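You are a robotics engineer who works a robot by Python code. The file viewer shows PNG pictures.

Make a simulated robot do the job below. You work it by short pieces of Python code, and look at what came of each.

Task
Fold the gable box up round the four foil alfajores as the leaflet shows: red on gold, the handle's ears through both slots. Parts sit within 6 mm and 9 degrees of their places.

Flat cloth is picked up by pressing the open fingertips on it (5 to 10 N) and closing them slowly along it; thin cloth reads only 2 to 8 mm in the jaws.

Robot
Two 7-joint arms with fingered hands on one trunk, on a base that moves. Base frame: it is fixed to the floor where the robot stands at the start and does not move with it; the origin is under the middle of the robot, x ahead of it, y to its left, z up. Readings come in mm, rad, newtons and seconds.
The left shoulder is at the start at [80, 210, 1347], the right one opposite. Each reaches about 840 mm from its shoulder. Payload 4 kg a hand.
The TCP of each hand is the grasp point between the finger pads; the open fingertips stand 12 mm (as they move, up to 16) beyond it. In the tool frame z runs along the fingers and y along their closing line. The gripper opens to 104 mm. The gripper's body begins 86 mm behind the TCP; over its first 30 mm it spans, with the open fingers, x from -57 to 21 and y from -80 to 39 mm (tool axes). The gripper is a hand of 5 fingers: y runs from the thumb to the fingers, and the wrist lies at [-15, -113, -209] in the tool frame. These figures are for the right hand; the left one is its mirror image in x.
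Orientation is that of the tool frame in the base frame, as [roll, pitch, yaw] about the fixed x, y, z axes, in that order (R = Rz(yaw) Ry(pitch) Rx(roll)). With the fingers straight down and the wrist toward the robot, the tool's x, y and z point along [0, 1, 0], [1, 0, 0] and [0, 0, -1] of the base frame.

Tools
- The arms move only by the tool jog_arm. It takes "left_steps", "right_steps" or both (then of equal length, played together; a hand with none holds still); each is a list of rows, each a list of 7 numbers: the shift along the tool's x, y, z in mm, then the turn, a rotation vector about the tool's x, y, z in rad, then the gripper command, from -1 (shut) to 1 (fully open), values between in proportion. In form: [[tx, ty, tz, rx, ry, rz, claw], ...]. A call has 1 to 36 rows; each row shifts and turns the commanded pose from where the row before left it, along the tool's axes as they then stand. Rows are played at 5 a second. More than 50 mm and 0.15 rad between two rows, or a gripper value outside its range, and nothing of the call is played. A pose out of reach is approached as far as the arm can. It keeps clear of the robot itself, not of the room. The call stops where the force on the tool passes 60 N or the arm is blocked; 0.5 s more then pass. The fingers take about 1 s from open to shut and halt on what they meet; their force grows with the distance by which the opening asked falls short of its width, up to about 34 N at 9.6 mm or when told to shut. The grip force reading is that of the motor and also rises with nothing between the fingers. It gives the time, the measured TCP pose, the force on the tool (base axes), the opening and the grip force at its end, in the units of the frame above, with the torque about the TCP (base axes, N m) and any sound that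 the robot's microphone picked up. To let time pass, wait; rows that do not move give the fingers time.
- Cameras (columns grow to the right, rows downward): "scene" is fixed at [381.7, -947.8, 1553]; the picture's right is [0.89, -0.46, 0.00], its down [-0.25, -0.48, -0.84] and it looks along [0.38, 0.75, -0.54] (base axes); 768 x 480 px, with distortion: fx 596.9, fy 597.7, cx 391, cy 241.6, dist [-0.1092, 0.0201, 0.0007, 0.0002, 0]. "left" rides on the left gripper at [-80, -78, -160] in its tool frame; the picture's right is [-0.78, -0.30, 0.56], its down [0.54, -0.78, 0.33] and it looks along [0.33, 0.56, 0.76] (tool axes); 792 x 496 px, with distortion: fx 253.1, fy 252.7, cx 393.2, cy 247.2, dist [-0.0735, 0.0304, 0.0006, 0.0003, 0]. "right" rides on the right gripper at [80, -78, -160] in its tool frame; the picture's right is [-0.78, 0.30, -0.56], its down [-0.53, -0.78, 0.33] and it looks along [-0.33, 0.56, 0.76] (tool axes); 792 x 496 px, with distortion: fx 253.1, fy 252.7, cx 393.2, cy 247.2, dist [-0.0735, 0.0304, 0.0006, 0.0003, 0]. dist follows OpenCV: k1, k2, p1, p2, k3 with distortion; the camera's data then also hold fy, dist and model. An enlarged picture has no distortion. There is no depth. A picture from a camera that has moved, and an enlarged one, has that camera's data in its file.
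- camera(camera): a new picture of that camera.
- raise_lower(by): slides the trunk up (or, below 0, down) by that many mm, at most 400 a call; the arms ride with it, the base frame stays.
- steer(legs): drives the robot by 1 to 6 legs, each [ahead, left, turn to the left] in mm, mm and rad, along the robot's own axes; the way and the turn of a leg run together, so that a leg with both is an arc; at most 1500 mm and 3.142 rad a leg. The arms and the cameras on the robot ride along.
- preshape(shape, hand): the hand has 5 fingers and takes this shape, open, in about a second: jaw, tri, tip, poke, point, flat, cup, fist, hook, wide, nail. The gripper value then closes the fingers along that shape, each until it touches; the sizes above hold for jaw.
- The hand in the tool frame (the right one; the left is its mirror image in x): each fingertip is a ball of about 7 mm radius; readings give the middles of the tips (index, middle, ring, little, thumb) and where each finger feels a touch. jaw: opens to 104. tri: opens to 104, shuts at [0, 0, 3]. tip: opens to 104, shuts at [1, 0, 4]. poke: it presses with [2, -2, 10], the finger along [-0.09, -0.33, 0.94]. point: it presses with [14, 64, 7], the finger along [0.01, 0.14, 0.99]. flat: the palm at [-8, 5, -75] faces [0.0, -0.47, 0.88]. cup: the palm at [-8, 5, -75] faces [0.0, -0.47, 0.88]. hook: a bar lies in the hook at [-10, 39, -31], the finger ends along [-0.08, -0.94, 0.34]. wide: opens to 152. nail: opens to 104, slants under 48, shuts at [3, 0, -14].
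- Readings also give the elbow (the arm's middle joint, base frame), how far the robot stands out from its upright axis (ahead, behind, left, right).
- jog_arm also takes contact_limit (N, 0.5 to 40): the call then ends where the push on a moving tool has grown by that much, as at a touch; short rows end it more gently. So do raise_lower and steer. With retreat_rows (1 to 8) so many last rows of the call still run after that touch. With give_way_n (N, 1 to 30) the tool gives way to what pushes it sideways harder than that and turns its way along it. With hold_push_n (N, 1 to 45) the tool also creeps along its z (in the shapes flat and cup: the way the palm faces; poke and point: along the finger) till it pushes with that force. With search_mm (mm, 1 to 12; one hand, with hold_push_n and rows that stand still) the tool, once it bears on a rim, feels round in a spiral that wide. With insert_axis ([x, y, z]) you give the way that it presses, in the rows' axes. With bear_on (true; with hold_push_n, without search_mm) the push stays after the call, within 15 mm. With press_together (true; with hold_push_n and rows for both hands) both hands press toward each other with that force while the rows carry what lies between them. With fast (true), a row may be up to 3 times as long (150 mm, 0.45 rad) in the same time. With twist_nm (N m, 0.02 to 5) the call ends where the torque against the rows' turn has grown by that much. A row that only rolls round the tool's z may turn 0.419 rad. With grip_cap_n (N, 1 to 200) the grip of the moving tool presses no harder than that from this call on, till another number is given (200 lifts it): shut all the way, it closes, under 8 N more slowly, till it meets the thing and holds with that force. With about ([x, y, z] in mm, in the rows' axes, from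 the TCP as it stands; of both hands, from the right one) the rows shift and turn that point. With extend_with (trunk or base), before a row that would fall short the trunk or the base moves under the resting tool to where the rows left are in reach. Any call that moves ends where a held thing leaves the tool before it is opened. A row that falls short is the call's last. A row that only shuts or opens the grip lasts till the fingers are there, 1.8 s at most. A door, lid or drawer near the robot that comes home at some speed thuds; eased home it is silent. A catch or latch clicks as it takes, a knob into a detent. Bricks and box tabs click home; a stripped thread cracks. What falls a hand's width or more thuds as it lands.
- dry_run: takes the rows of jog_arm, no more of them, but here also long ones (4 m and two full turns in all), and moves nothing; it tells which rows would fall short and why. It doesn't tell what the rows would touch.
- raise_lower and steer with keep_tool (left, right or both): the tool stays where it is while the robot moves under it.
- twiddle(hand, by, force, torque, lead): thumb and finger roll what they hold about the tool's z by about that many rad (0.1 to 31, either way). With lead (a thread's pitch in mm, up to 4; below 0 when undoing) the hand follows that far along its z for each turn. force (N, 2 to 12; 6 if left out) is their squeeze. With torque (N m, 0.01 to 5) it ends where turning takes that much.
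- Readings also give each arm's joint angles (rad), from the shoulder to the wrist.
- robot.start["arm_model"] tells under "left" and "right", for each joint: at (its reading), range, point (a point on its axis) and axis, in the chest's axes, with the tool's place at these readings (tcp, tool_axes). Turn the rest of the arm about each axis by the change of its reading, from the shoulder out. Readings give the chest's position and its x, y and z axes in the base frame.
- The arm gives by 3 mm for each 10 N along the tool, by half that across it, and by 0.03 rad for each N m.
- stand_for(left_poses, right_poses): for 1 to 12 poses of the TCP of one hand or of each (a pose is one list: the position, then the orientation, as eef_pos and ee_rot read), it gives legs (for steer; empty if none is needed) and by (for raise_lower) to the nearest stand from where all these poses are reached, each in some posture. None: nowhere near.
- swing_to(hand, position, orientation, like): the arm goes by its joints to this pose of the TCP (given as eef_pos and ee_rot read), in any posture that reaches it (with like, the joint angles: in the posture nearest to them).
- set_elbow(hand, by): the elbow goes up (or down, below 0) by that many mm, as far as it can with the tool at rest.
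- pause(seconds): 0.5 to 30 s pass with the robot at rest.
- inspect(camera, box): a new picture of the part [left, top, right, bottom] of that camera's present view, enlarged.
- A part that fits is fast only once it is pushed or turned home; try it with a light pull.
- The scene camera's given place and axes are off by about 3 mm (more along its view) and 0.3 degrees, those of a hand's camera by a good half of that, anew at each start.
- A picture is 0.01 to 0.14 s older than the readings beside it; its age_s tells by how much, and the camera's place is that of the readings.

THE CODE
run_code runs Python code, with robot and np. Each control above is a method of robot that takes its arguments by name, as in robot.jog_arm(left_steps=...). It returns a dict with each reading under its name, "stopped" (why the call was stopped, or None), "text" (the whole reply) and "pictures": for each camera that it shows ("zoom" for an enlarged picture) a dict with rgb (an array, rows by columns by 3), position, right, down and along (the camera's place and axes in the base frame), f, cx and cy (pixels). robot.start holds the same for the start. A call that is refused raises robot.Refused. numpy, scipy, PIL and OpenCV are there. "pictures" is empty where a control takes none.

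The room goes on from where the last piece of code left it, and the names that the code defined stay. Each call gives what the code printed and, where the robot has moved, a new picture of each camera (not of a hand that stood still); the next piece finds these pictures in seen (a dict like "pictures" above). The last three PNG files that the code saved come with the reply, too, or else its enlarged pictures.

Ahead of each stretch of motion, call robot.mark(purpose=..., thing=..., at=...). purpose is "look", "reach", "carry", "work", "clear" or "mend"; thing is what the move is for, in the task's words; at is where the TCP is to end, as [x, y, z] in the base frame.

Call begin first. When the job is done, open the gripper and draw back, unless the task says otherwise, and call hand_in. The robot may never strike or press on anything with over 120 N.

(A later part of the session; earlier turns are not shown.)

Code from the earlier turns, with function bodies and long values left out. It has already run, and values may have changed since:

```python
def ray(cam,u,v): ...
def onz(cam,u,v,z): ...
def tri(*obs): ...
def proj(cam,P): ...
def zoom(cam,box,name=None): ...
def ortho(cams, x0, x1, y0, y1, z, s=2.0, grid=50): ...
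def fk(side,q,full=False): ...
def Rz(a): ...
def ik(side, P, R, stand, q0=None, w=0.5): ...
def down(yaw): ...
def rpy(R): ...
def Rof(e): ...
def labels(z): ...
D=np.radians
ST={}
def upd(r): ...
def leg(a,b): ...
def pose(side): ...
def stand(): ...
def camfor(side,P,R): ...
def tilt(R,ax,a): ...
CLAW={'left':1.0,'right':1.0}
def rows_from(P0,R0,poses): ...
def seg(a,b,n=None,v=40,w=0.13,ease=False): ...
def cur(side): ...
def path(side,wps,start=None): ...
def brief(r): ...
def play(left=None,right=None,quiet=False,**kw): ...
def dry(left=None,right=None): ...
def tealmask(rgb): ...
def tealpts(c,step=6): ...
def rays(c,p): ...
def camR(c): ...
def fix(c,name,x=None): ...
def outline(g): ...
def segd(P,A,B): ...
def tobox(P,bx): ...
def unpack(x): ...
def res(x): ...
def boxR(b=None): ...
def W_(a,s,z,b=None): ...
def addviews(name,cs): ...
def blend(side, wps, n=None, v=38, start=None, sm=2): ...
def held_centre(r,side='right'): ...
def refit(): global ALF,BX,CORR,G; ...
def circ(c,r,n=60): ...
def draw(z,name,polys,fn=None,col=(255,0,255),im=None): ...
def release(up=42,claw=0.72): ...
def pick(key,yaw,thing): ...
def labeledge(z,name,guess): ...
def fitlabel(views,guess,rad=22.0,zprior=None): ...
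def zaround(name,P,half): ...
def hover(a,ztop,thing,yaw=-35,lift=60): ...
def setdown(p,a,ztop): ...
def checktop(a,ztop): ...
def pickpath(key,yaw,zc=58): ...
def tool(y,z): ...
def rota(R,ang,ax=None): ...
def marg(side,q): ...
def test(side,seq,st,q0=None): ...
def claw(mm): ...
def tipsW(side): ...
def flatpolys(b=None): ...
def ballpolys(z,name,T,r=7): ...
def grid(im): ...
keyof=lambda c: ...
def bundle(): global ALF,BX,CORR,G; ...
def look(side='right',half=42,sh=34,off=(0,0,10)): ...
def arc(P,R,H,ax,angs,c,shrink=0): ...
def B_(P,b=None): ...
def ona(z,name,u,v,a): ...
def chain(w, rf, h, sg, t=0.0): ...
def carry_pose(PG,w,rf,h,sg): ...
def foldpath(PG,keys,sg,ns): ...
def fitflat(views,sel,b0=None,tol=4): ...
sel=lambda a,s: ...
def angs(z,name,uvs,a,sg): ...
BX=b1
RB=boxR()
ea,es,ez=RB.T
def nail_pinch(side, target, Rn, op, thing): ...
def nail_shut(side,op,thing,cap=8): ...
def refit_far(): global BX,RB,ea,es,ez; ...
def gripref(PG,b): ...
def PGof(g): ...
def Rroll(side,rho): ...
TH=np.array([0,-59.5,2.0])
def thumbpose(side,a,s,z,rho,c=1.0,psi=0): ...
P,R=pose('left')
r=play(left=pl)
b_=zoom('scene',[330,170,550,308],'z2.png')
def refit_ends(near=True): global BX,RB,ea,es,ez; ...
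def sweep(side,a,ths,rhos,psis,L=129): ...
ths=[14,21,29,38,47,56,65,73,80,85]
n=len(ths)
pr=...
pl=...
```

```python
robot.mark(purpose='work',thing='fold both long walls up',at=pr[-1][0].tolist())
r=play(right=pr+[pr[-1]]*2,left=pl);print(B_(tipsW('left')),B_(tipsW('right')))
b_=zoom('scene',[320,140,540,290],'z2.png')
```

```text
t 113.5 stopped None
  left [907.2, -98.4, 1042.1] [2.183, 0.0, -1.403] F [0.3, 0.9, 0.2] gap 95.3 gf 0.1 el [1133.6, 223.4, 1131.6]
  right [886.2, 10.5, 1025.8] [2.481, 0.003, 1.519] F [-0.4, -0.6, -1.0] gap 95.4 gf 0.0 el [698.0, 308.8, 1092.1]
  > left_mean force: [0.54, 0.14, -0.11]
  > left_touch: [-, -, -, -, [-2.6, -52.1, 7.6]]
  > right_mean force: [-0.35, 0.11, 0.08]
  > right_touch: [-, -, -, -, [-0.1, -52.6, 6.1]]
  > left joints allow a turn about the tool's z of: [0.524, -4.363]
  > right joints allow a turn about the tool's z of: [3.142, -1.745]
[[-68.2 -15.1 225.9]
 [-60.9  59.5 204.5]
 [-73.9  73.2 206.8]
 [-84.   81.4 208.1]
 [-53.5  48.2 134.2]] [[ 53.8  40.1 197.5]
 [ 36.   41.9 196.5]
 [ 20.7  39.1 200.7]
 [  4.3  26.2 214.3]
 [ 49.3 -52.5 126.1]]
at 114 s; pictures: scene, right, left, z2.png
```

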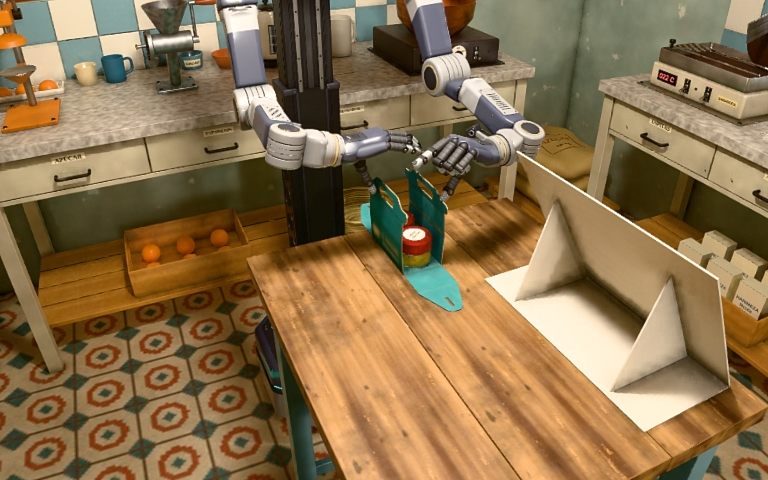

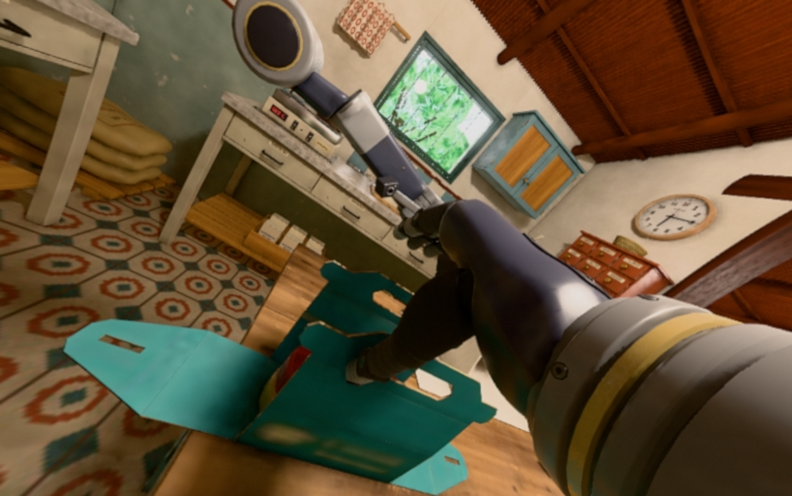

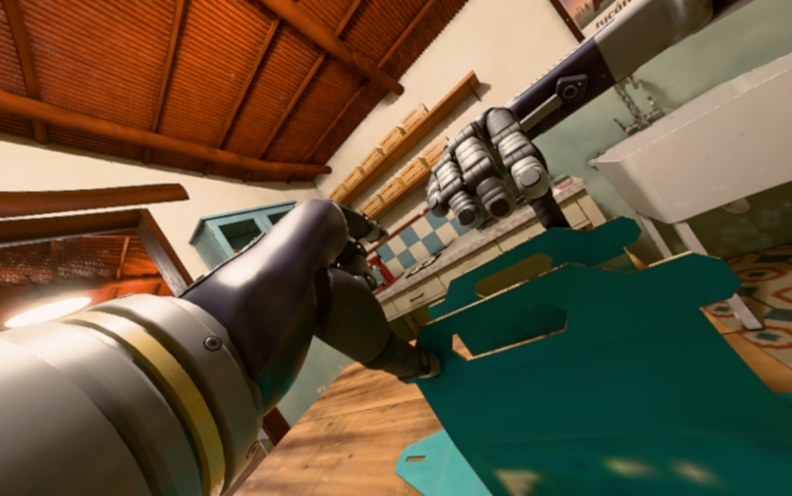

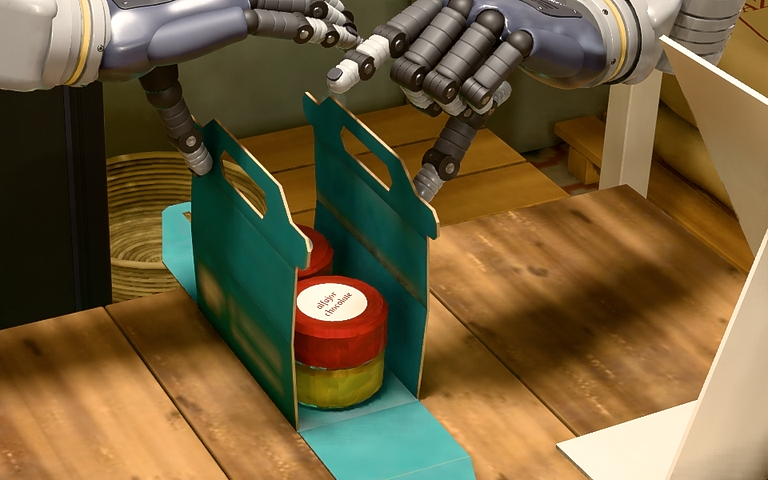

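```python
tS=[zoom('scene',[385,245,513,325])]
BX=fitflat([(t,'scene') for t in tS],lambda a,s:(a<-85)&(np.abs(s)<45));RB=boxR();ea,es,ez=RB.T
b_=zoom('scene',[365,190,493,280],'z2.png')
a_=zoom('right',[220,240,520,500],'z1.png')
```

```text
fit [889.9 -37.2] -2.95 247 med 0.09
Traceback (most recent call last):
  File "code56", line 5, in <module>
    a_=zoom('right',[220,240,520,500],'z1.png')
  File "code2", line 29, in zoom
    r=robot.inspect(camera=cam,box=[int(b) for b in box]);z=r['pictures']['zoom']
Refused: 500 is not a number from 0 to 496
at 116 s; pictures: z2.png
```

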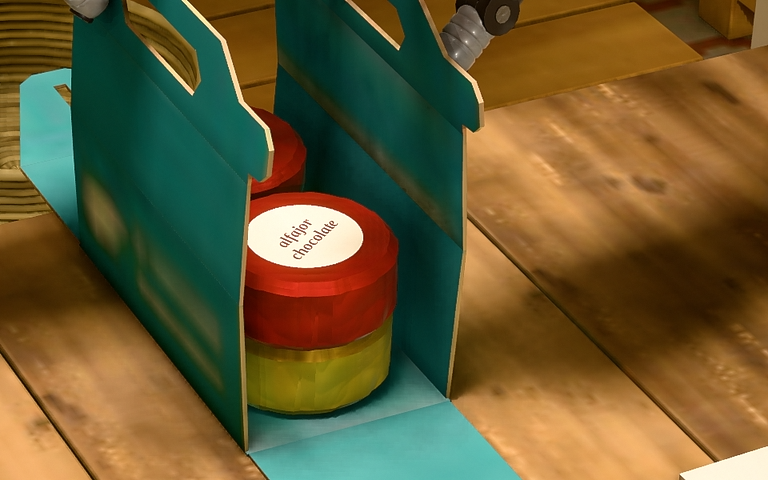

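```python
angs(b_,'scene',((247,451),(241,305),(248,193)),-77.7,-1);angs(b_,'scene',((448,398),(464,250),(464,140)),-77.7,1)
RU=Rroll('right',0)
pr=[thumbpose('right',48,s,z,rho) for s,z,rho in ((-50,127.5,32),(-48,128,25),(-46,128,18),(-45,128,11),(-45,128,5),(-45,128,0))]
for gp in (94,85,77,77): pr.append((W_(48,-45+gp/2+7,132),RU,claw(gp)))
Pl,Rl=pose('left');pl=[(Pl-es*3*min(1,i/3),Rl,1.0) for i in range(1,4)]
robot.mark(purpose='reach',thing='both handles in the right hand',at=pr[-1][0].tolist())
r=play(right=pr,left=pl,grip_cap_n=12);print(B_(tipsW('left')),B_(tipsW('right')))
b_=zoom('scene',[330,140,530,280],'z2.png')
```

```text
[[-41.2, -0.7], [-44.6, 64.6], [-42.5, 110.8]]
[(87.1, 65.4), (92.6, 46.3)]
[[42.9, -1.0], [46.0, 64.4], [43.3, 111.8]]
[(87.3, 65.4), (93.3, 47.5)]
t 118.4 stopped None
  left [903.9, -97.8, 1043.4] [2.183, 0.0, -1.405] F [0.8, -0.1, 0.2] gap 99.0 gf 0.1 el [1131.8, 226.1, 1127.4]
  right [894.1, 10.5, 996.1] [-3.141, -0.002, 1.521] F [-0.5, -1.1, 0.4] gap 76.0 gf 10.7 el [707.7, 279.2, 1107.0]
  > right_touch: [[6.7, 32.2, 5.1], -, -, -, [0.3, -29.1, 5.6]]
  > left joints allow a turn about the tool's z of: [0.524, -4.363]
  > right joints allow a turn about the tool's z of: [4.189, -2.094]
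[[-67.9 -16.9 227.2]
 [-60.4  57.6 205.8]
 [-73.4  71.4 208.1]
 [-83.4  79.6 209.4]
 [-52.2  48.5 131.7]] [[ 53.9  40.1 128.7]
 [ 37.4  47.2 128.8]
 [ 21.1  45.8 134.1]
 [  4.8  47.  146.6]
 [ 48.4 -33.8 128.6]]
at 118 s; pictures: scene, right, left, z2.png
```

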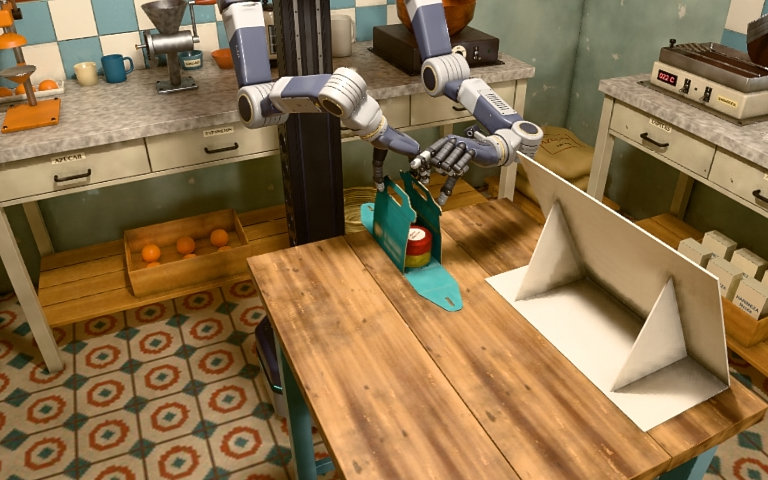

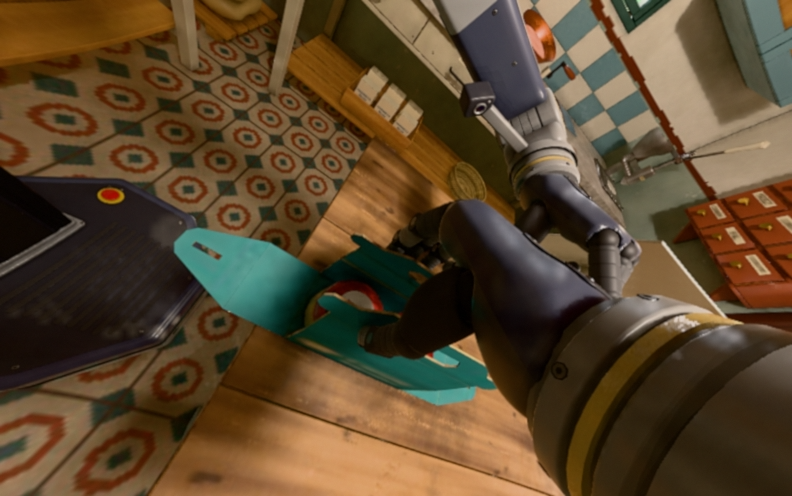

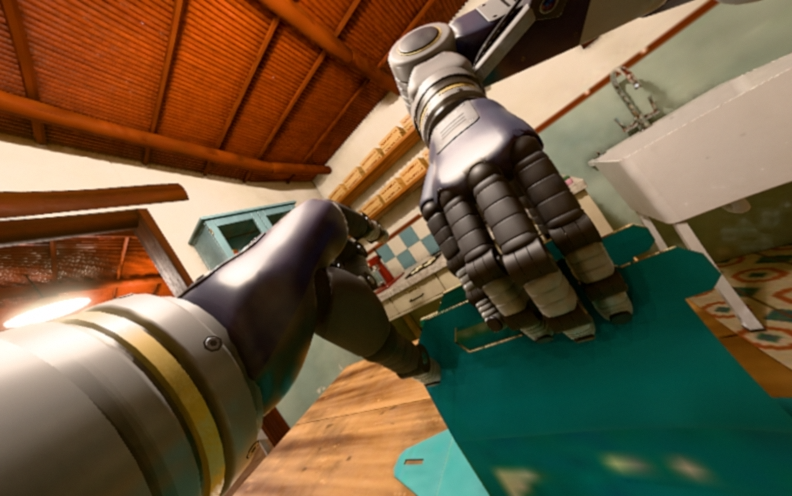

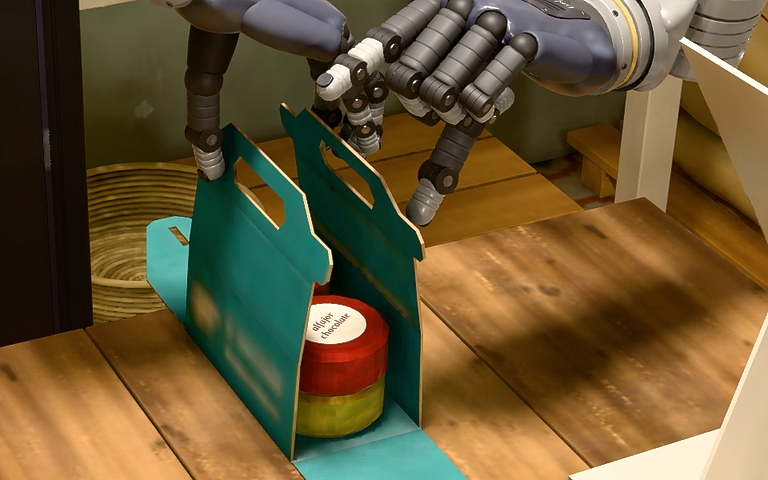

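```python
r=robot.camera(camera='scene');print(r['text'])
b_=zoom('scene',[365,190,493,280],'z2.png')
```

```text
taken
at 119 s; pictures: z2.png
```

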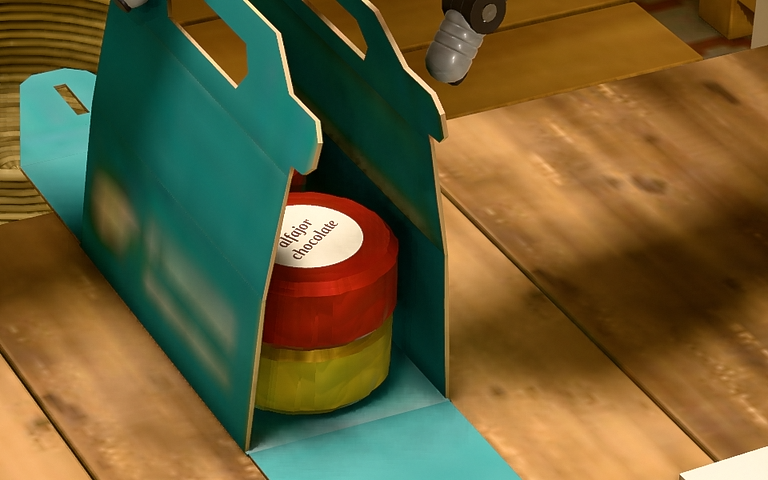

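```python
tS=[zoom('scene',[385,245,513,325])]
BX=fitflat([(t,'scene') for t in tS],lambda a,s:(a<-85)&(np.abs(s)<45));RB=boxR();ea,es,ez=RB.T
angs(b_,'scene',((247,451),(264,294),(289,179)),-77.7,-1);angs(b_,'scene',((448,398),(445,252),(434,147)),-77.7,1)
a_=zoom('right',[270,215,440,385],'z1.png')
print(ST['right_fingertips'],B_(pose('right')[0]))
c=fix(a_,'right');print(B_(c['position']))
```

```text
fit [889.8 -37.3] -2.96 248 med 0.09
[[-41.2, -0.7], [-35.5, 66.8], [-26.6, 112.6]]
[(94.8, 67.8), (101.0, 46.7)]
[[42.9, -0.9], [38.0, 65.6], [31.1, 111.8]]
[(94.2, 66.7), (98.5, 46.7)]
[[5.9, 38.3, 5.3], [-10.6, 45.4, 5.1], [-26.9, 44.0, -0.2], [-43.1, 45.1, -12.7], [0.6, -35.6, 5.4]] [ 47.9   1.8 134. ]
[126.5 -79.2 295.3]
at 119 s; pictures: z1.png
```

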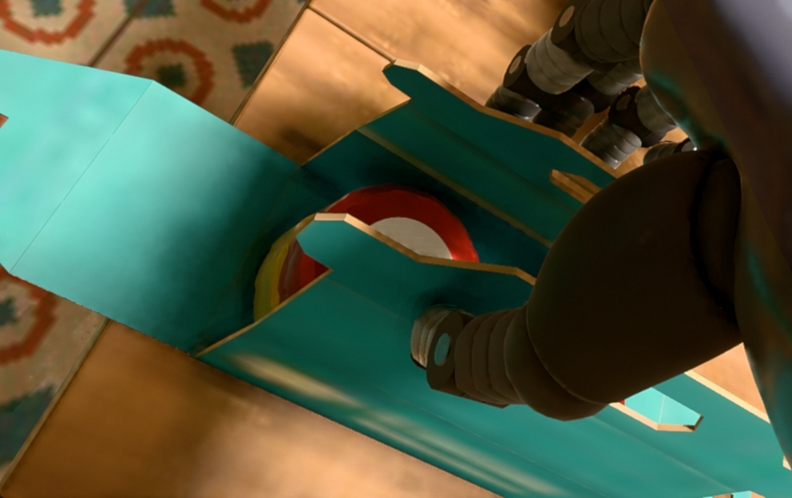

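```python
RU=Rroll('right',0);P,R=pose('right')
pr=[(W_(48,s,z),RU,claw(gp)) for s,z,gp in ((0.3,134,74),(-0.5,133.5,68),(-0.5,133,61),(-0.5,132.5,54),(-0.5,132,47),(-0.5,131.5,42),(-0.5,131.5,42))]
Pl,Rl=pose('left');pl=path('left',[(Pl+es*140+ea*110+[0,0,-10],Rl,1.0,dict(n=7,ease=True))])
robot.mark(purpose='work',thing='fold the two roofs in',at=pr[-1][0].tolist())
r=play(right=pr,left=pl,grip_cap_n=12);print(r['right_fingertips'],B_(tipsW('right')))
b_=zoom('scene',[365,185,493,275],'z2.png');a_=zoom('right',[270,215,440,385],'z1.png')
```

```text
t 121.3 stopped None
  left [1050.3, 3.9, 1031.5] [2.183, 0.0, -1.403] F [0.0, 0.0, -0.2] gap 103.7 gf 0.0 el [1163.9, 302.9, 1094.2]
  right [889.8, 10.9, 992.8] [-3.139, -0.002, 1.521] F [0.1, -0.3, 2.0] gap 28.9 gf 1.3 el [705.5, 278.3, 1107.2]
  > right_touch: [[6.0, 15.7, 5.9], -, -, -, [0.3, -13.3, 5.0]]
  > left joints allow a turn about the tool's z of: [1.396, -4.363]
  > right joints allow a turn about the tool's z of: [4.189, -2.094]
[[5.4, 22.0, 3.2], [-11.1, 22.2, 3.8], [-26.4, 16.5, 0.0], [-42.7, 19.4, -11.7], [-0.1, -21.0, 3.1]] [[ 53.5  19.4 127.4]
 [ 37.1  19.7 126.8]
 [ 21.7  14.  130.6]
 [  5.4  17.  142.3]
 [ 48.  -23.5 127.6]]
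at 121 s; pictures: scene, right, left, z2.png, z1.png
```

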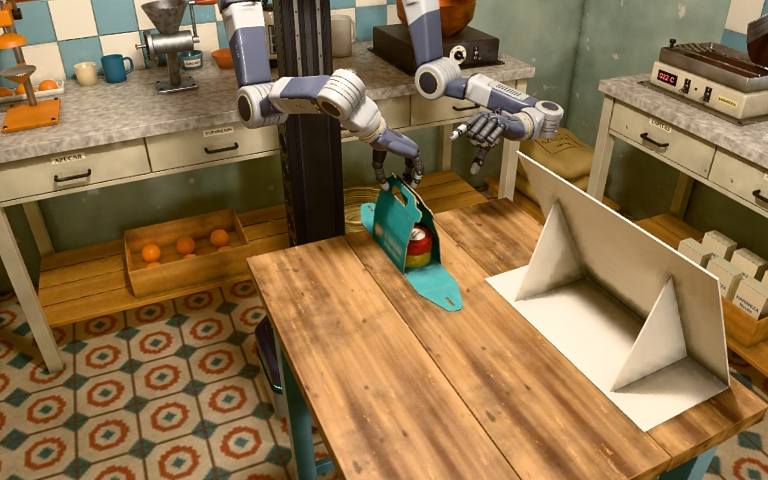

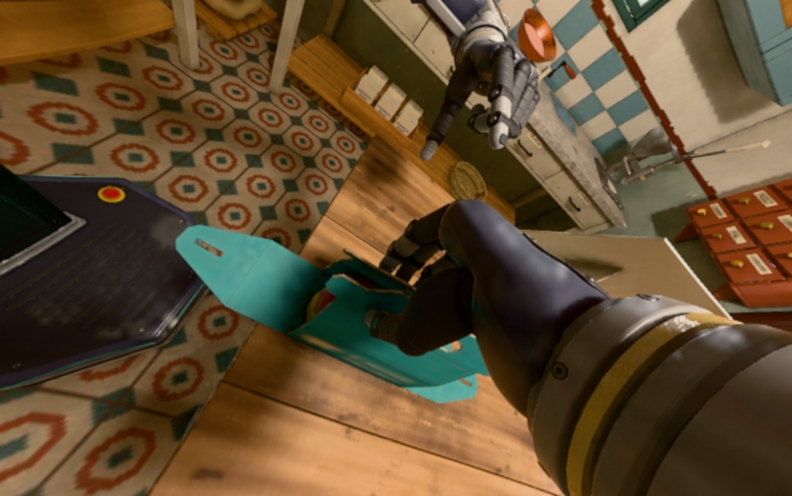

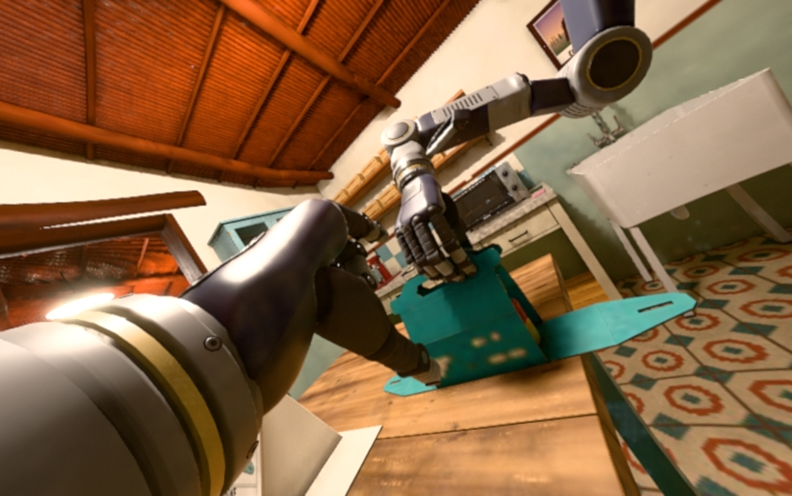

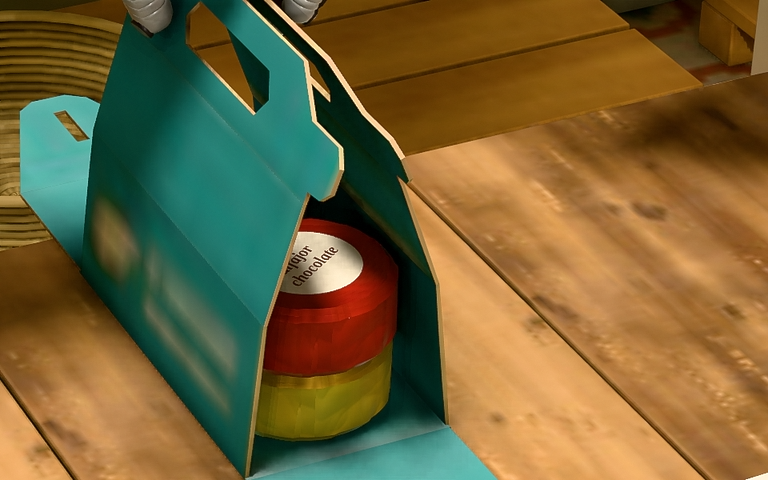

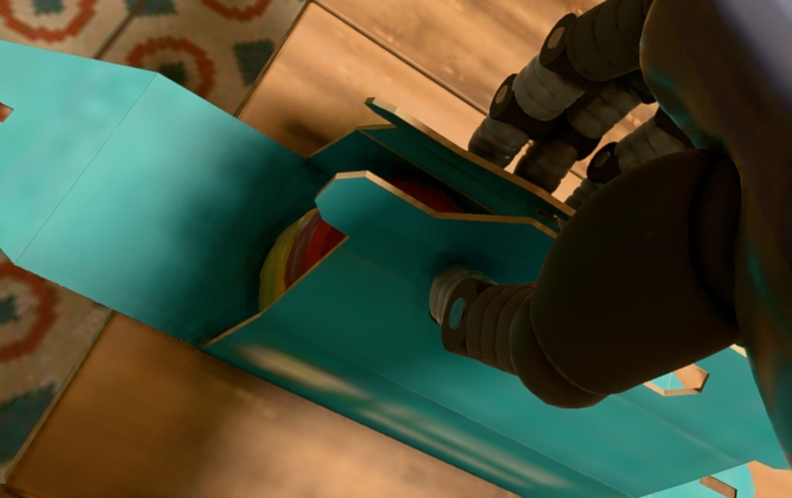

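```python
pr=[(W_(48,0,z),RU,claw(gp)) for z,gp in ((130.5,37),(129,32),(127,27),(124.5,22),(122,17),(119.5,11),(118,5),(117.5,0),(117.5,0))]
robot.mark(purpose='work',thing='fold the roofs in and the handles upright together',at=pr[-1][0].tolist())
r=play(right=pr,grip_cap_n=18);print(r['right_fingertips'],B_(tipsW('right')),B_(pose('right')[0]))
b_=zoom('scene',[365,190,493,280],'z2.png');a_=zoom('right',[270,215,440,385],'z1.png');c_=zoom('left',[380,230,580,400],'z3.png')
```

```text
t 123.8 stopped None
  left [1050.5, 3.8, 1031.6] [2.183, 0.0, -1.403] F [0.2, 0.3, 0.2] gap 103.7 gf 0.0 el [1163.9, 302.9, 1094.2]
  right [893.9, 11.6, 981.1] [3.136, -0.002, 1.521] F [0.8, 0.5, 0.2] gap 12.6 gf 18.0 el [706.5, 286.0, 1105.4]
  > right_touch: [[5.9, 4.7, 1.6], [-11.1, 5.0, 0.8], [-27.1, 5.0, 5.0], [-42.5, 6.4, -14.7], [1.0, 0.3, 1.6]]
  > right joints allow a turn about the tool's z of: [4.189, -2.094]
[[6.0, 10.2, 1.1], [-11.0, 10.9, 2.0], [-27.2, 9.3, 1.0], [-43.5, 13.0, -11.3], [-0.4, -5.9, 0.8]] [[ 55.   11.7 118. ]
 [ 38.   12.5 117. ]
 [ 21.8  10.9 118. ]
 [  5.5  14.5 130.3]
 [ 48.6  -4.4 118.2]] [ 49.    1.5 119. ]
at 124 s; pictures: scene, right, z2.png, z1.png, z3.png
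```

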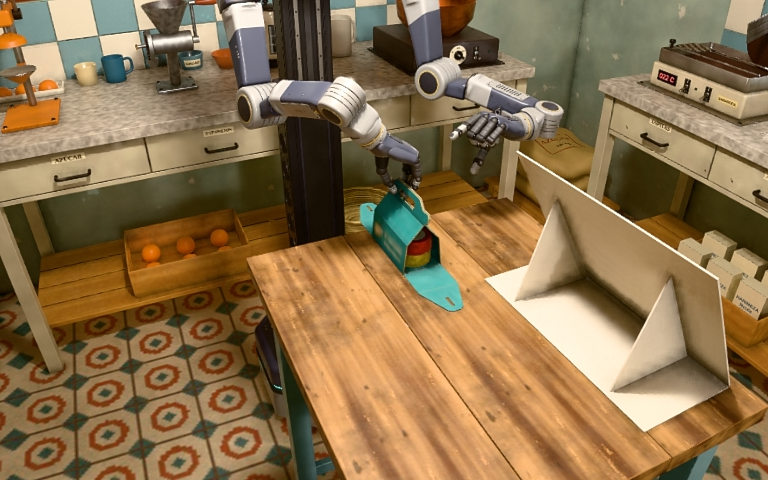

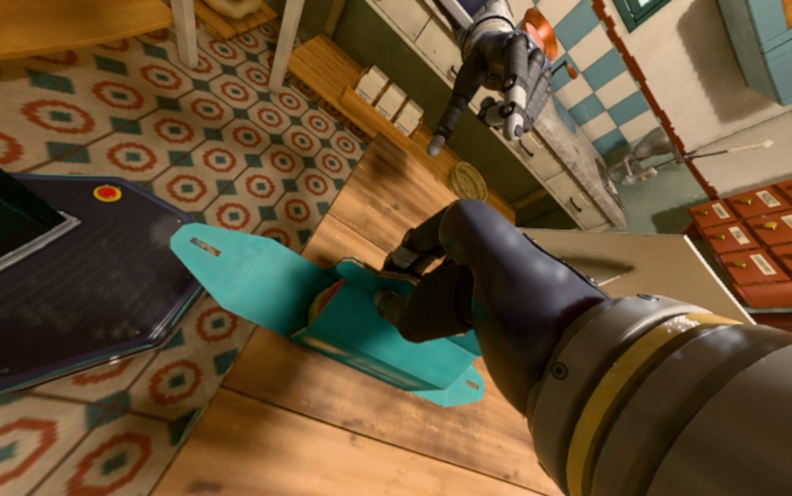

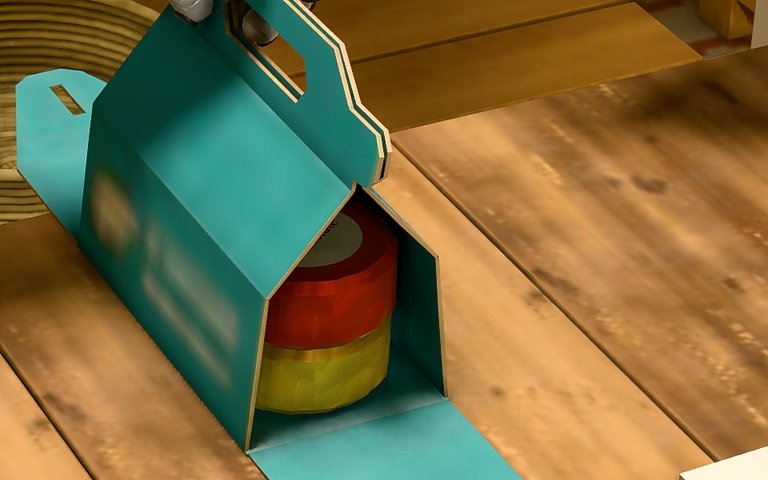

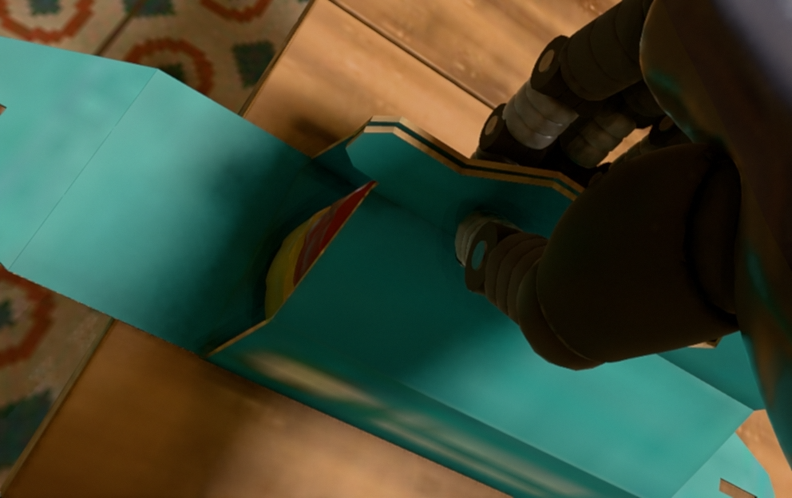

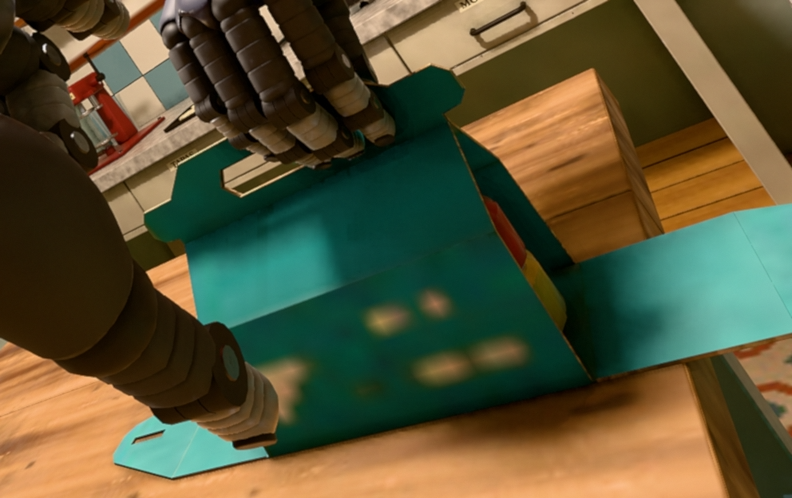

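```python
tS=[zoom('scene',[385,245,513,325]),zoom('scene',[330,190,458,270])]
BX=fitflat([(t,'scene') for t in tS],lambda a,s:((a<-85)|(a>150))&(np.abs(s)<45));RB=boxR();ea,es,ez=RB.T
tR=[zoom('right',[160,215,310,345])]
bR=fitflat([(t,'right') for t in tR],lambda a,s:(a>85)&(np.abs(s)<45))
e_=zoom('scene',[395,200,455,280],'z2.png');print(e_['rgb'].shape)
f_=zoom('right',[300,240,400,310],'z1.png')
```

```text
fit [889.6 -36.7] -2.7 349 med 0.11
fit [890.  -36.3] -2.73 446 med 0.13
(480, 768, 3)
at 124 s; pictures: z2.png, z1.png
```

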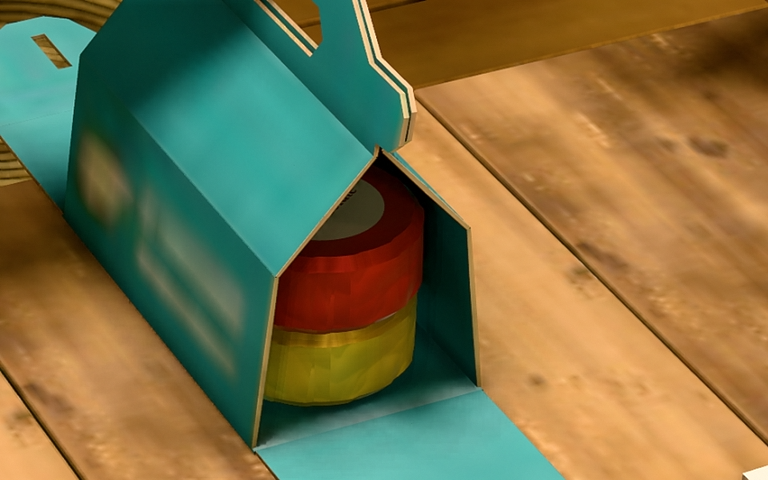

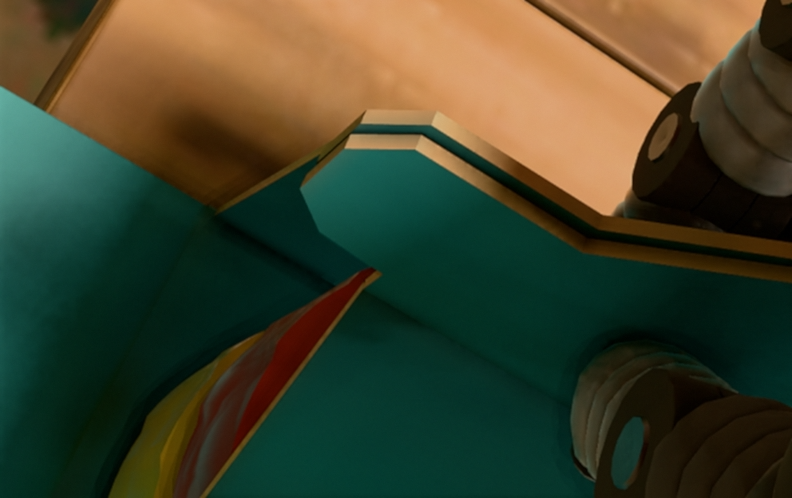

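```python
for n_,uv in dict(rb=(255,446),rt=(277,277),ridgeR=(376,150),ridgeL=(384,150),lt=(469,228),lb=(480,386)).items(): print(n_,ona(e_,'scene',*uv,-77.7))
for n_,uv in dict(earR_out_top=(402,120),earR_out_bot=(400,139),earL_out_top=(417,113),earL_out_bot=(414,134)).items(): print(n_,ona(e_,'scene',*uv,-91))
def onzb(z,name,u,v,zz):
    o,d=ray(fix(z,name),u,v);ob=B_(o);db=d@boxR();return ob+db*(zz-ob[2])/db[2]
for zz in (122,127):
    print(zz,[onzb(f_,'right',*uv,zz) for uv in ((416,150),(423,136),(431,125),(438,111))],[onzb(f_,'right',*uv,zz) for uv in ((583,251),(603,217))])
print(tri((fix(f_,'right'),437,111),(fix(c_,'left'),452,70)), B_(tri((fix(f_,'right'),437,111),(fix(c_,'left'),452,70))[0]))
```

```text
rb [-77.7 -40.8  -0.3]
rt [-77.7 -34.   63.9]
ridgeR [-77.7  -0.1 102.5]
ridgeL [-77.7   2.8 101.8]
lt [-77.7  35.3  64.1]
lb [-77.7  42.8  -0.6]
earR_out_top [-91.    1.5 120.3]
earR_out_bot [-91.    1.1 113.5]
earL_out_top [-91.    6.7 121.6]
earL_out_bot [-91.    6.  114.1]
122 [array([ 84.6,   5.8, 122. ]), array([ 84.6,   7.6, 122. ]), array([ 84.3,   9.2, 122. ]), array([ 84.3,  11. , 122. ])] [array([ 63.4,   6. , 122. ]), array([ 62.7,  10.8, 122. ])]
127 [array([ 86.,   3., 127.]), array([ 85.9,   4.8, 127. ]), array([ 85.7,   6.3, 127. ]), array([ 85.6,   8.1, 127. ])] [array([ 65.4,   3.2, 127. ]), array([ 64.7,   7.9, 127. ])]
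(array([901.5,  52.5, 987.3]), [4.3, 4.3]) [ 89.7   7.7 125.2]
at 124 s; pictures: none, as the robot has not moved
```

```python
r=upd(robot.preshape(shape='poke',hand='left'));CLAW['left']=1.0;print(r['left_fingertips'],r['right_touch'],r['right_finger_gap'])
PK=np.array(r['left_fingertips'][0])
def pokepose(a,s,z,beta,yaw,c=1.0):
    b,y=D(beta),D(yaw);h=np.cos(y)*es+np.sin(y)*ea;R=tool(-np.cos(y)*ea+np.sin(y)*es,-np.sin(b)*h-np.cos(b)*ez);return (W_(a,s,z)-R@PK,R,c)
q=np.array(ST['left_joint angles'])
for k in ((215,60,30,52,40),(203,10,-26,52,40),(165,14,70,50,45),(100,14,86,50,48)):
    P,R,c=pokepose(*k);q,e,el=ik('left',P,R,stand(),q);print(round(e,1),round(marg('left',q),2),q.round(2).tolist(),B_(el),B_(P+R@[15,-113,-209]),B_(P+R@[-80,-78,-160]),B_(P+R@np.array(r['left_fingertips'][4])))
pl=blend('left',[pokepose(205,95,45,52,40),pokepose(205,50,-22,52,40),pokepose(203,12,-27,52,40)],sm=1.5)
P,R=pose('right');pr=path('right',[(P-es*3-ez*8.5,RU,-1,dict(n=5))]);print(len(pl))
d=dry(left=pl,right=pr)
```

```text
[[-2.0, 4.4, 4.5], [8.4, -2.8, -41.8], [25.2, -6.8, -50.8], [39.4, -8.6, -55.7], [-10.2, 0.6, -38.0]] [[5.9, 3.3, 1.7], [-9.9, 4.1, 0.4], [-27.9, 3.1, 4.1], [-42.5, 6.2, -13.2], [-0.1, 0.6, 2.6]] 8.5
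0.1 0.19 [0.87, -0.96, -0.26, 1.65, 1.66, -0.55, -1.23] [608.4  17.7 358.6] [419.8 121.4 148. ] [330.6  69.5 192.7] [236.2  79.3  62.6]
0.0 0.25 [1.1, -0.9, -0.33, 1.34, 1.78, -0.64, -1.57] [556.5  -5.4 342.2] [407.8  71.4  92. ] [318.6  19.5 136.7] [224.2  29.3   6.6]
0.0 0.03 [1.1, -1.12, -0.5, 1.71, 1.54, -0.39, -1.34] [573.1 -32.5 400.2] [371.4  54.4 194.2] [276.9   9.4 235.5] [187.   30.6 103.6]
0.0 0.03 [1.31, -1.12, -0.66, 1.68, 1.26, -0.32, -1.18] [522.  -53.6 398.8] [308.2  43.5 210.2] [211.5   3.5 251.5] [122.8  29.4 119.6]
22
every row is in reach
left fingertips at the last pose, as now bent (base frame): [[912.0, 167.0, 836.0], [942.0, 199.0, 855.0], [953.0, 212.0, 848.0], [962.0, 221.0, 840.0], [932.0, 187.0, 868.0]]
right fingertips at the last pose, as now bent (base frame): [[898.0, 17.0, 969.0], [898.0, 1.0, 970.0], [894.0, -17.0, 973.0], [899.0, -31.0, 985.0], [885.0, 11.0, 971.0]]
at 126 s; pictures: scene, left
```

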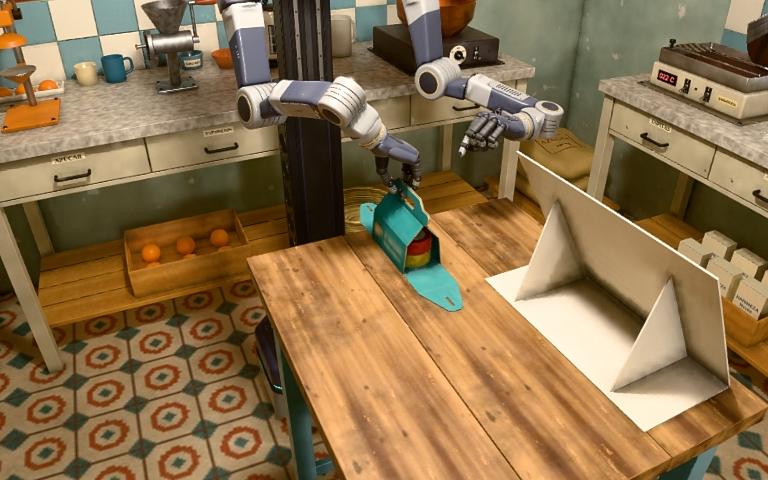

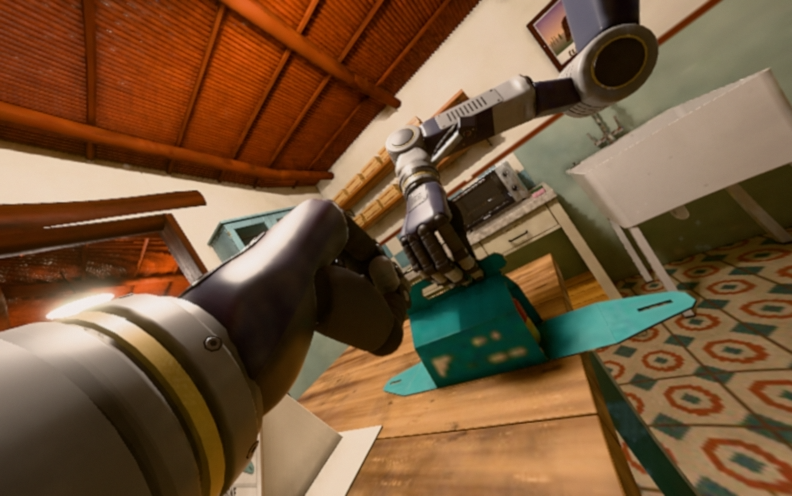

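```python
def endarc(sg,keys,beta):
    out=[]
    for th,L,s,yaw in keys:
        a=80+L*np.cos(D(th));z=L*np.sin(D(th));out.append(pokepose(sg*a,s,z,beta,yaw))
    return out
pl1=blend('left',[pokepose(200,95,45,52,10),pokepose(200,52,-22,52,10),pokepose(198,12,-27,52,10)],sm=1.5)
keysN=[(-4,119,10,11),(6,117,10,13),(17,114,11,16),(28,110,12,19),(39,106,13,23),(50,101,14,27),(60,96,14,30),(68,92,14,33),(73,90,14,35)]
pl2=endarc(1,keysN,52);print(len(pl1),[B_(p[0]+p[1]@PK).round().tolist() for p in pl2])
q=np.array(ST['left_joint angles'])
for p in (pl1+pl2)[::3]+[pl2[-1]]:
    q,e,el=ik('left',p[0],p[1],stand(),q);print(round(e,1),round(marg('left',q),2),q.round(2).tolist(),B_(el),B_(p[0]+p[1]@[15,-113,-209]))
d=dry(left=pl1+pl2,right=pr)
```

```text
19 [[199.0, 10.0, -8.0], [196.0, 10.0, 12.0], [189.0, 11.0, 33.0], [177.0, 12.0, 52.0], [162.0, 13.0, 67.0], [145.0, 14.0, 77.0], [128.0, 14.0, 83.0], [114.0, 14.0, 85.0], [106.0, 14.0, 86.0]]
0.0 0.22 [0.49, 0.35, -0.02, 1.03, 1.57, -1.79, -1.69] [364.7 251.9 226.4] [ 99.3 388.4 191.3]
0.0 0.34 [0.51, 0.16, 0.0, 1.21, 1.54, -1.66, -1.5] [415.2 224.4 215.4] [155.4 370.  174.6]
0.0 0.51 [0.53, -0.07, 0.01, 1.39, 1.49, -1.49, -1.29] [473.6 190.4 216.8] [219.7 342.1 162.7]
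0.0 0.7 [0.55, -0.29, -0.01, 1.54, 1.4, -1.3, -1.07] [528.4 155.4 233.1] [279.7 307.3 158.6]
0.0 0.66 [0.6, -0.49, -0.05, 1.66, 1.26, -1.12, -0.82] [570.1 121.8 259.2] [327.4 269.9 160.7]
0.0 0.59 [0.65, -0.56, -0.15, 1.56, 1.21, -0.94, -0.79] [581.5 106.3 271.5] [346.6 228.  127.9]
0.0 0.59 [0.72, -0.57, -0.35, 1.39, 1.29, -0.75, -0.95] [575.7  99.  271.4] [344.6 167.6  91. ]
0.0 0.43 [0.75, -0.73, -0.38, 1.65, 1.14, -0.7, -0.77] [599.   70.4 302.4] [351.1 150.4 151.4]
0.0 0.31 [0.95, -0.85, -0.55, 1.77, 0.94, -0.58, -0.61] [583.5  24.5 328.2] [330.7 119.9 195.4]
0.0 0.25 [1.12, -0.9, -0.68, 1.73, 0.85, -0.45, -0.59] [555.8  -3.7 339.7] [305.   93.  204.1]
0.0 0.25 [1.12, -0.9, -0.68, 1.73, 0.85, -0.45, -0.59] [555.8  -3.7 339.7] [305.   93.  204.1]
every row is in reach
left fingertips at the last pose, as now bent (base frame): [[910.0, 71.0, 949.0], [942.0, 99.0, 968.0], [955.0, 112.0, 961.0], [964.0, 120.0, 953.0], [932.0, 88.0, 981.0]]
right fingertips at the last pose, as now bent (base frame): [[898.0, 17.0, 969.0], [898.0, 1.0, 970.0], [894.0, -17.0, 973.0], [899.0, -31.0, 985.0], [885.0, 11.0, 971.0]]
at 126 s; pictures: scene
```

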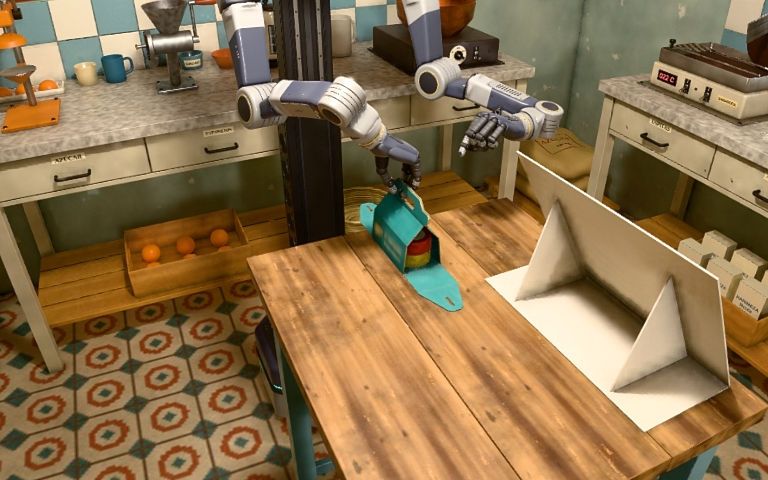

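```python
robot.mark(purpose='reach',thing='left finger under the near end flap; ridge pressed to height',at=pl1[-1][0].tolist())
r=play(left=pl1+[pl1[-1]],right=pr);print(B_(tipsW('left')[0]),r['right_fingertips'],B_(pose('right')[0]))
e_=zoom('scene',[395,200,455,280],'z2.png');f_=zoom('right',[300,240,400,310],'z1.png')
```

```text
t 131.2 stopped None
  left [915.9, 165.9, 835.0] [-3.139, 0.91, 0.126] F [0.8, 0.3, 0.5] gap 0.0 gf 0.1 el [1044.5, 539.8, 1129.9]
  right [889.6, 10.0, 976.4] [-3.141, 0.006, 1.516] F [-0.3, 1.9, 7.5] gap 8.4 gf 18.1 el [704.3, 283.2, 1104.2]
  > right_touch: [[6.0, 2.9, 2.2], [-10.5, 3.0, 1.4], [-26.8, 3.1, 4.8], [-42.2, 6.9, -12.8], [0.7, -0.7, 2.1]]
  > left joints allow a turn about the tool's z of: [2.443, -0.175]
  > right joints allow a turn about the tool's z of: [4.014, -2.094]
[202.9  13.  -27.4] [[6.0, 8.1, 2.5], [-9.9, 8.8, 2.3], [-26.2, 4.8, -1.4], [-41.8, 10.6, -12.1], [0.5, -5.3, 0.5]] [ 46.7  -2.2 114.3]
at 131 s; pictures: scene, right, left, z2.png, z1.png
```

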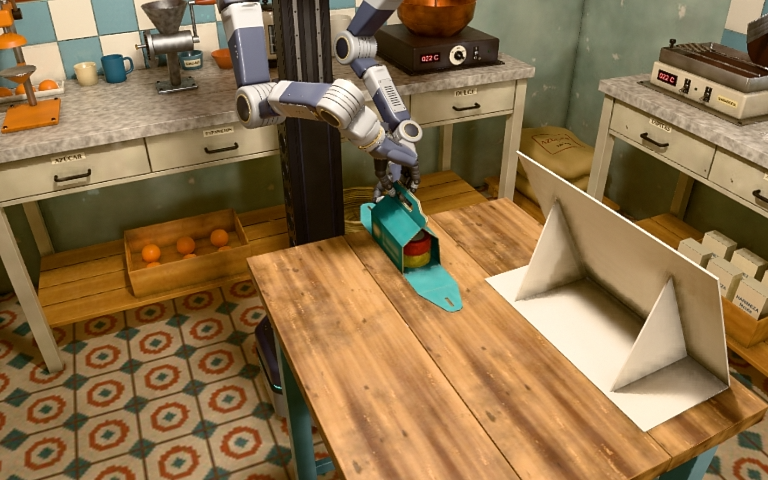

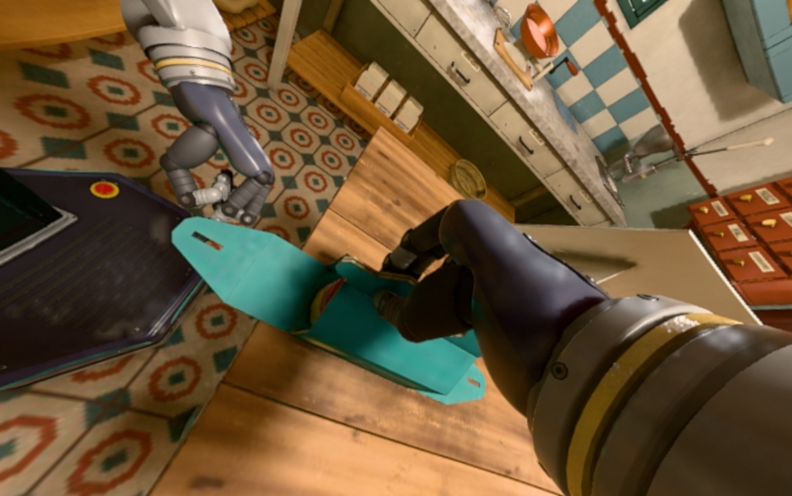

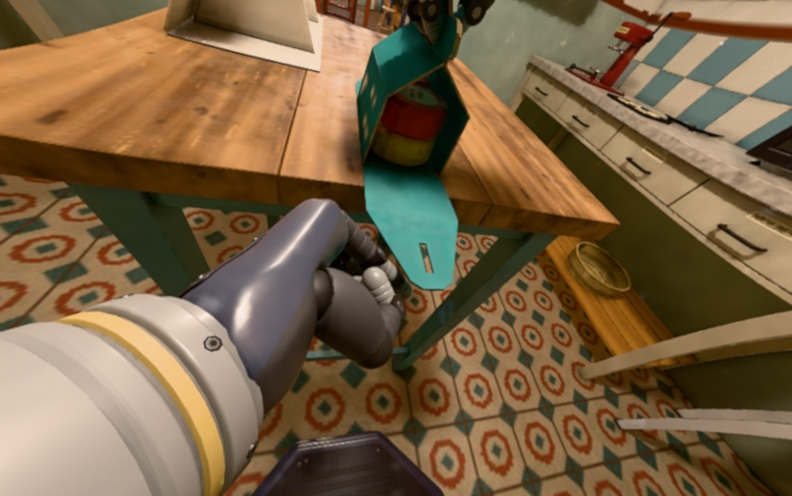

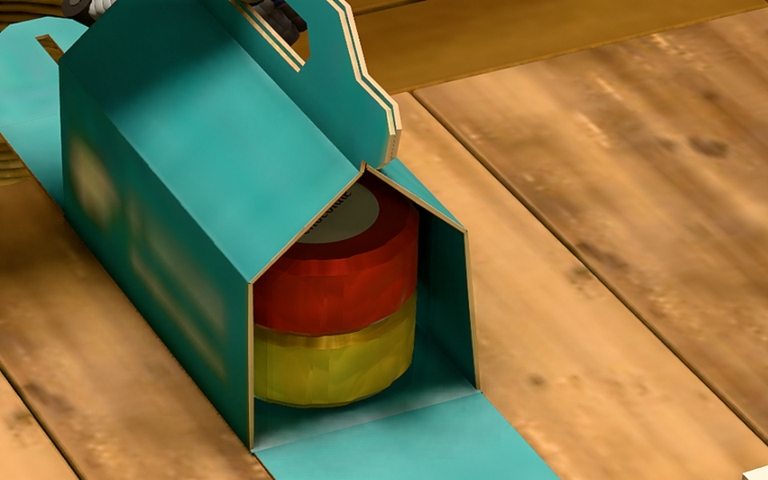

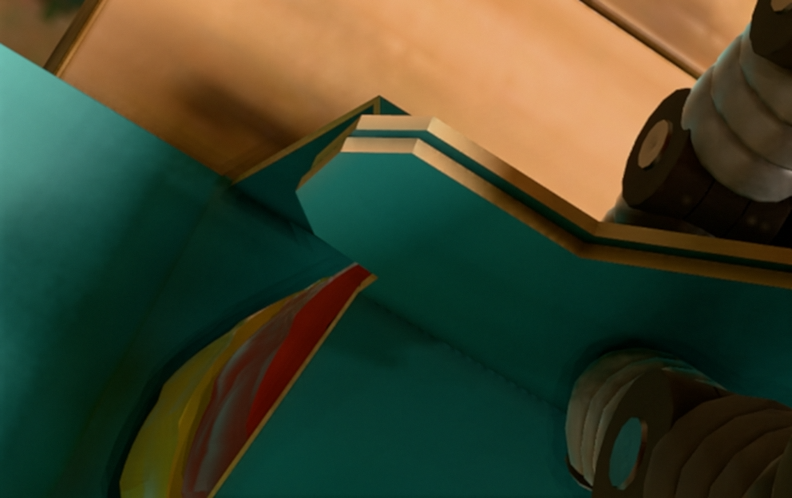

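```python
g_=zoom('left',[350,10,500,190],'z1.png');h_=zoom('left',[400,10,500,92],'z3.png')
tS=[zoom('scene',[385,245,513,325])];tR=[zoom('right',[160,205,310,340])];tL=[zoom('left',[340,165,480,300])]
sel=lambda a,s:(np.abs(a)>85)&(np.abs(s)<45)
for v in ([(tS[0],'scene')],[(tR[0],'right')],[(tL[0],'left')]): fitflat(v,sel)
BX=fitflat([(tS[0],'scene'),(tR[0],'right'),(tL[0],'left')],sel);RB=boxR();ea,es,ez=RB.T
for n_,uv in dict(rb=(251,448),rt=(250,283),ridgeR=(362,168),ridgeL=(367,168),lt=(465,232),lb=(478,388)).items(): print(n_,ona(e_,'scene',*uv,-77.7))
print(B_(fix(g_,'left')['position']))
```

```text
fit [888.9 -37.7] -3.04 250 med 0.09
fit [888.5 -38.2] -3.24 430 med 0.1
fit [887.6 -36. ] -2.99 405 med 0.1
fit [888.7 -37.5] -2.96 1085 med 0.56
rb [-77.7 -41.4  -0.2]
rt [-77.7 -42.7  64.6]
ridgeR [-77.7  -4.1  97.6]
ridgeL [-77.7  -2.3  97.2]
lt [-77.7  34.4  63.7]
lb [-77.7  42.7  -0.4]
[298.2  77.8 135.9]
at 131 s; pictures: z1.png, z3.png
```

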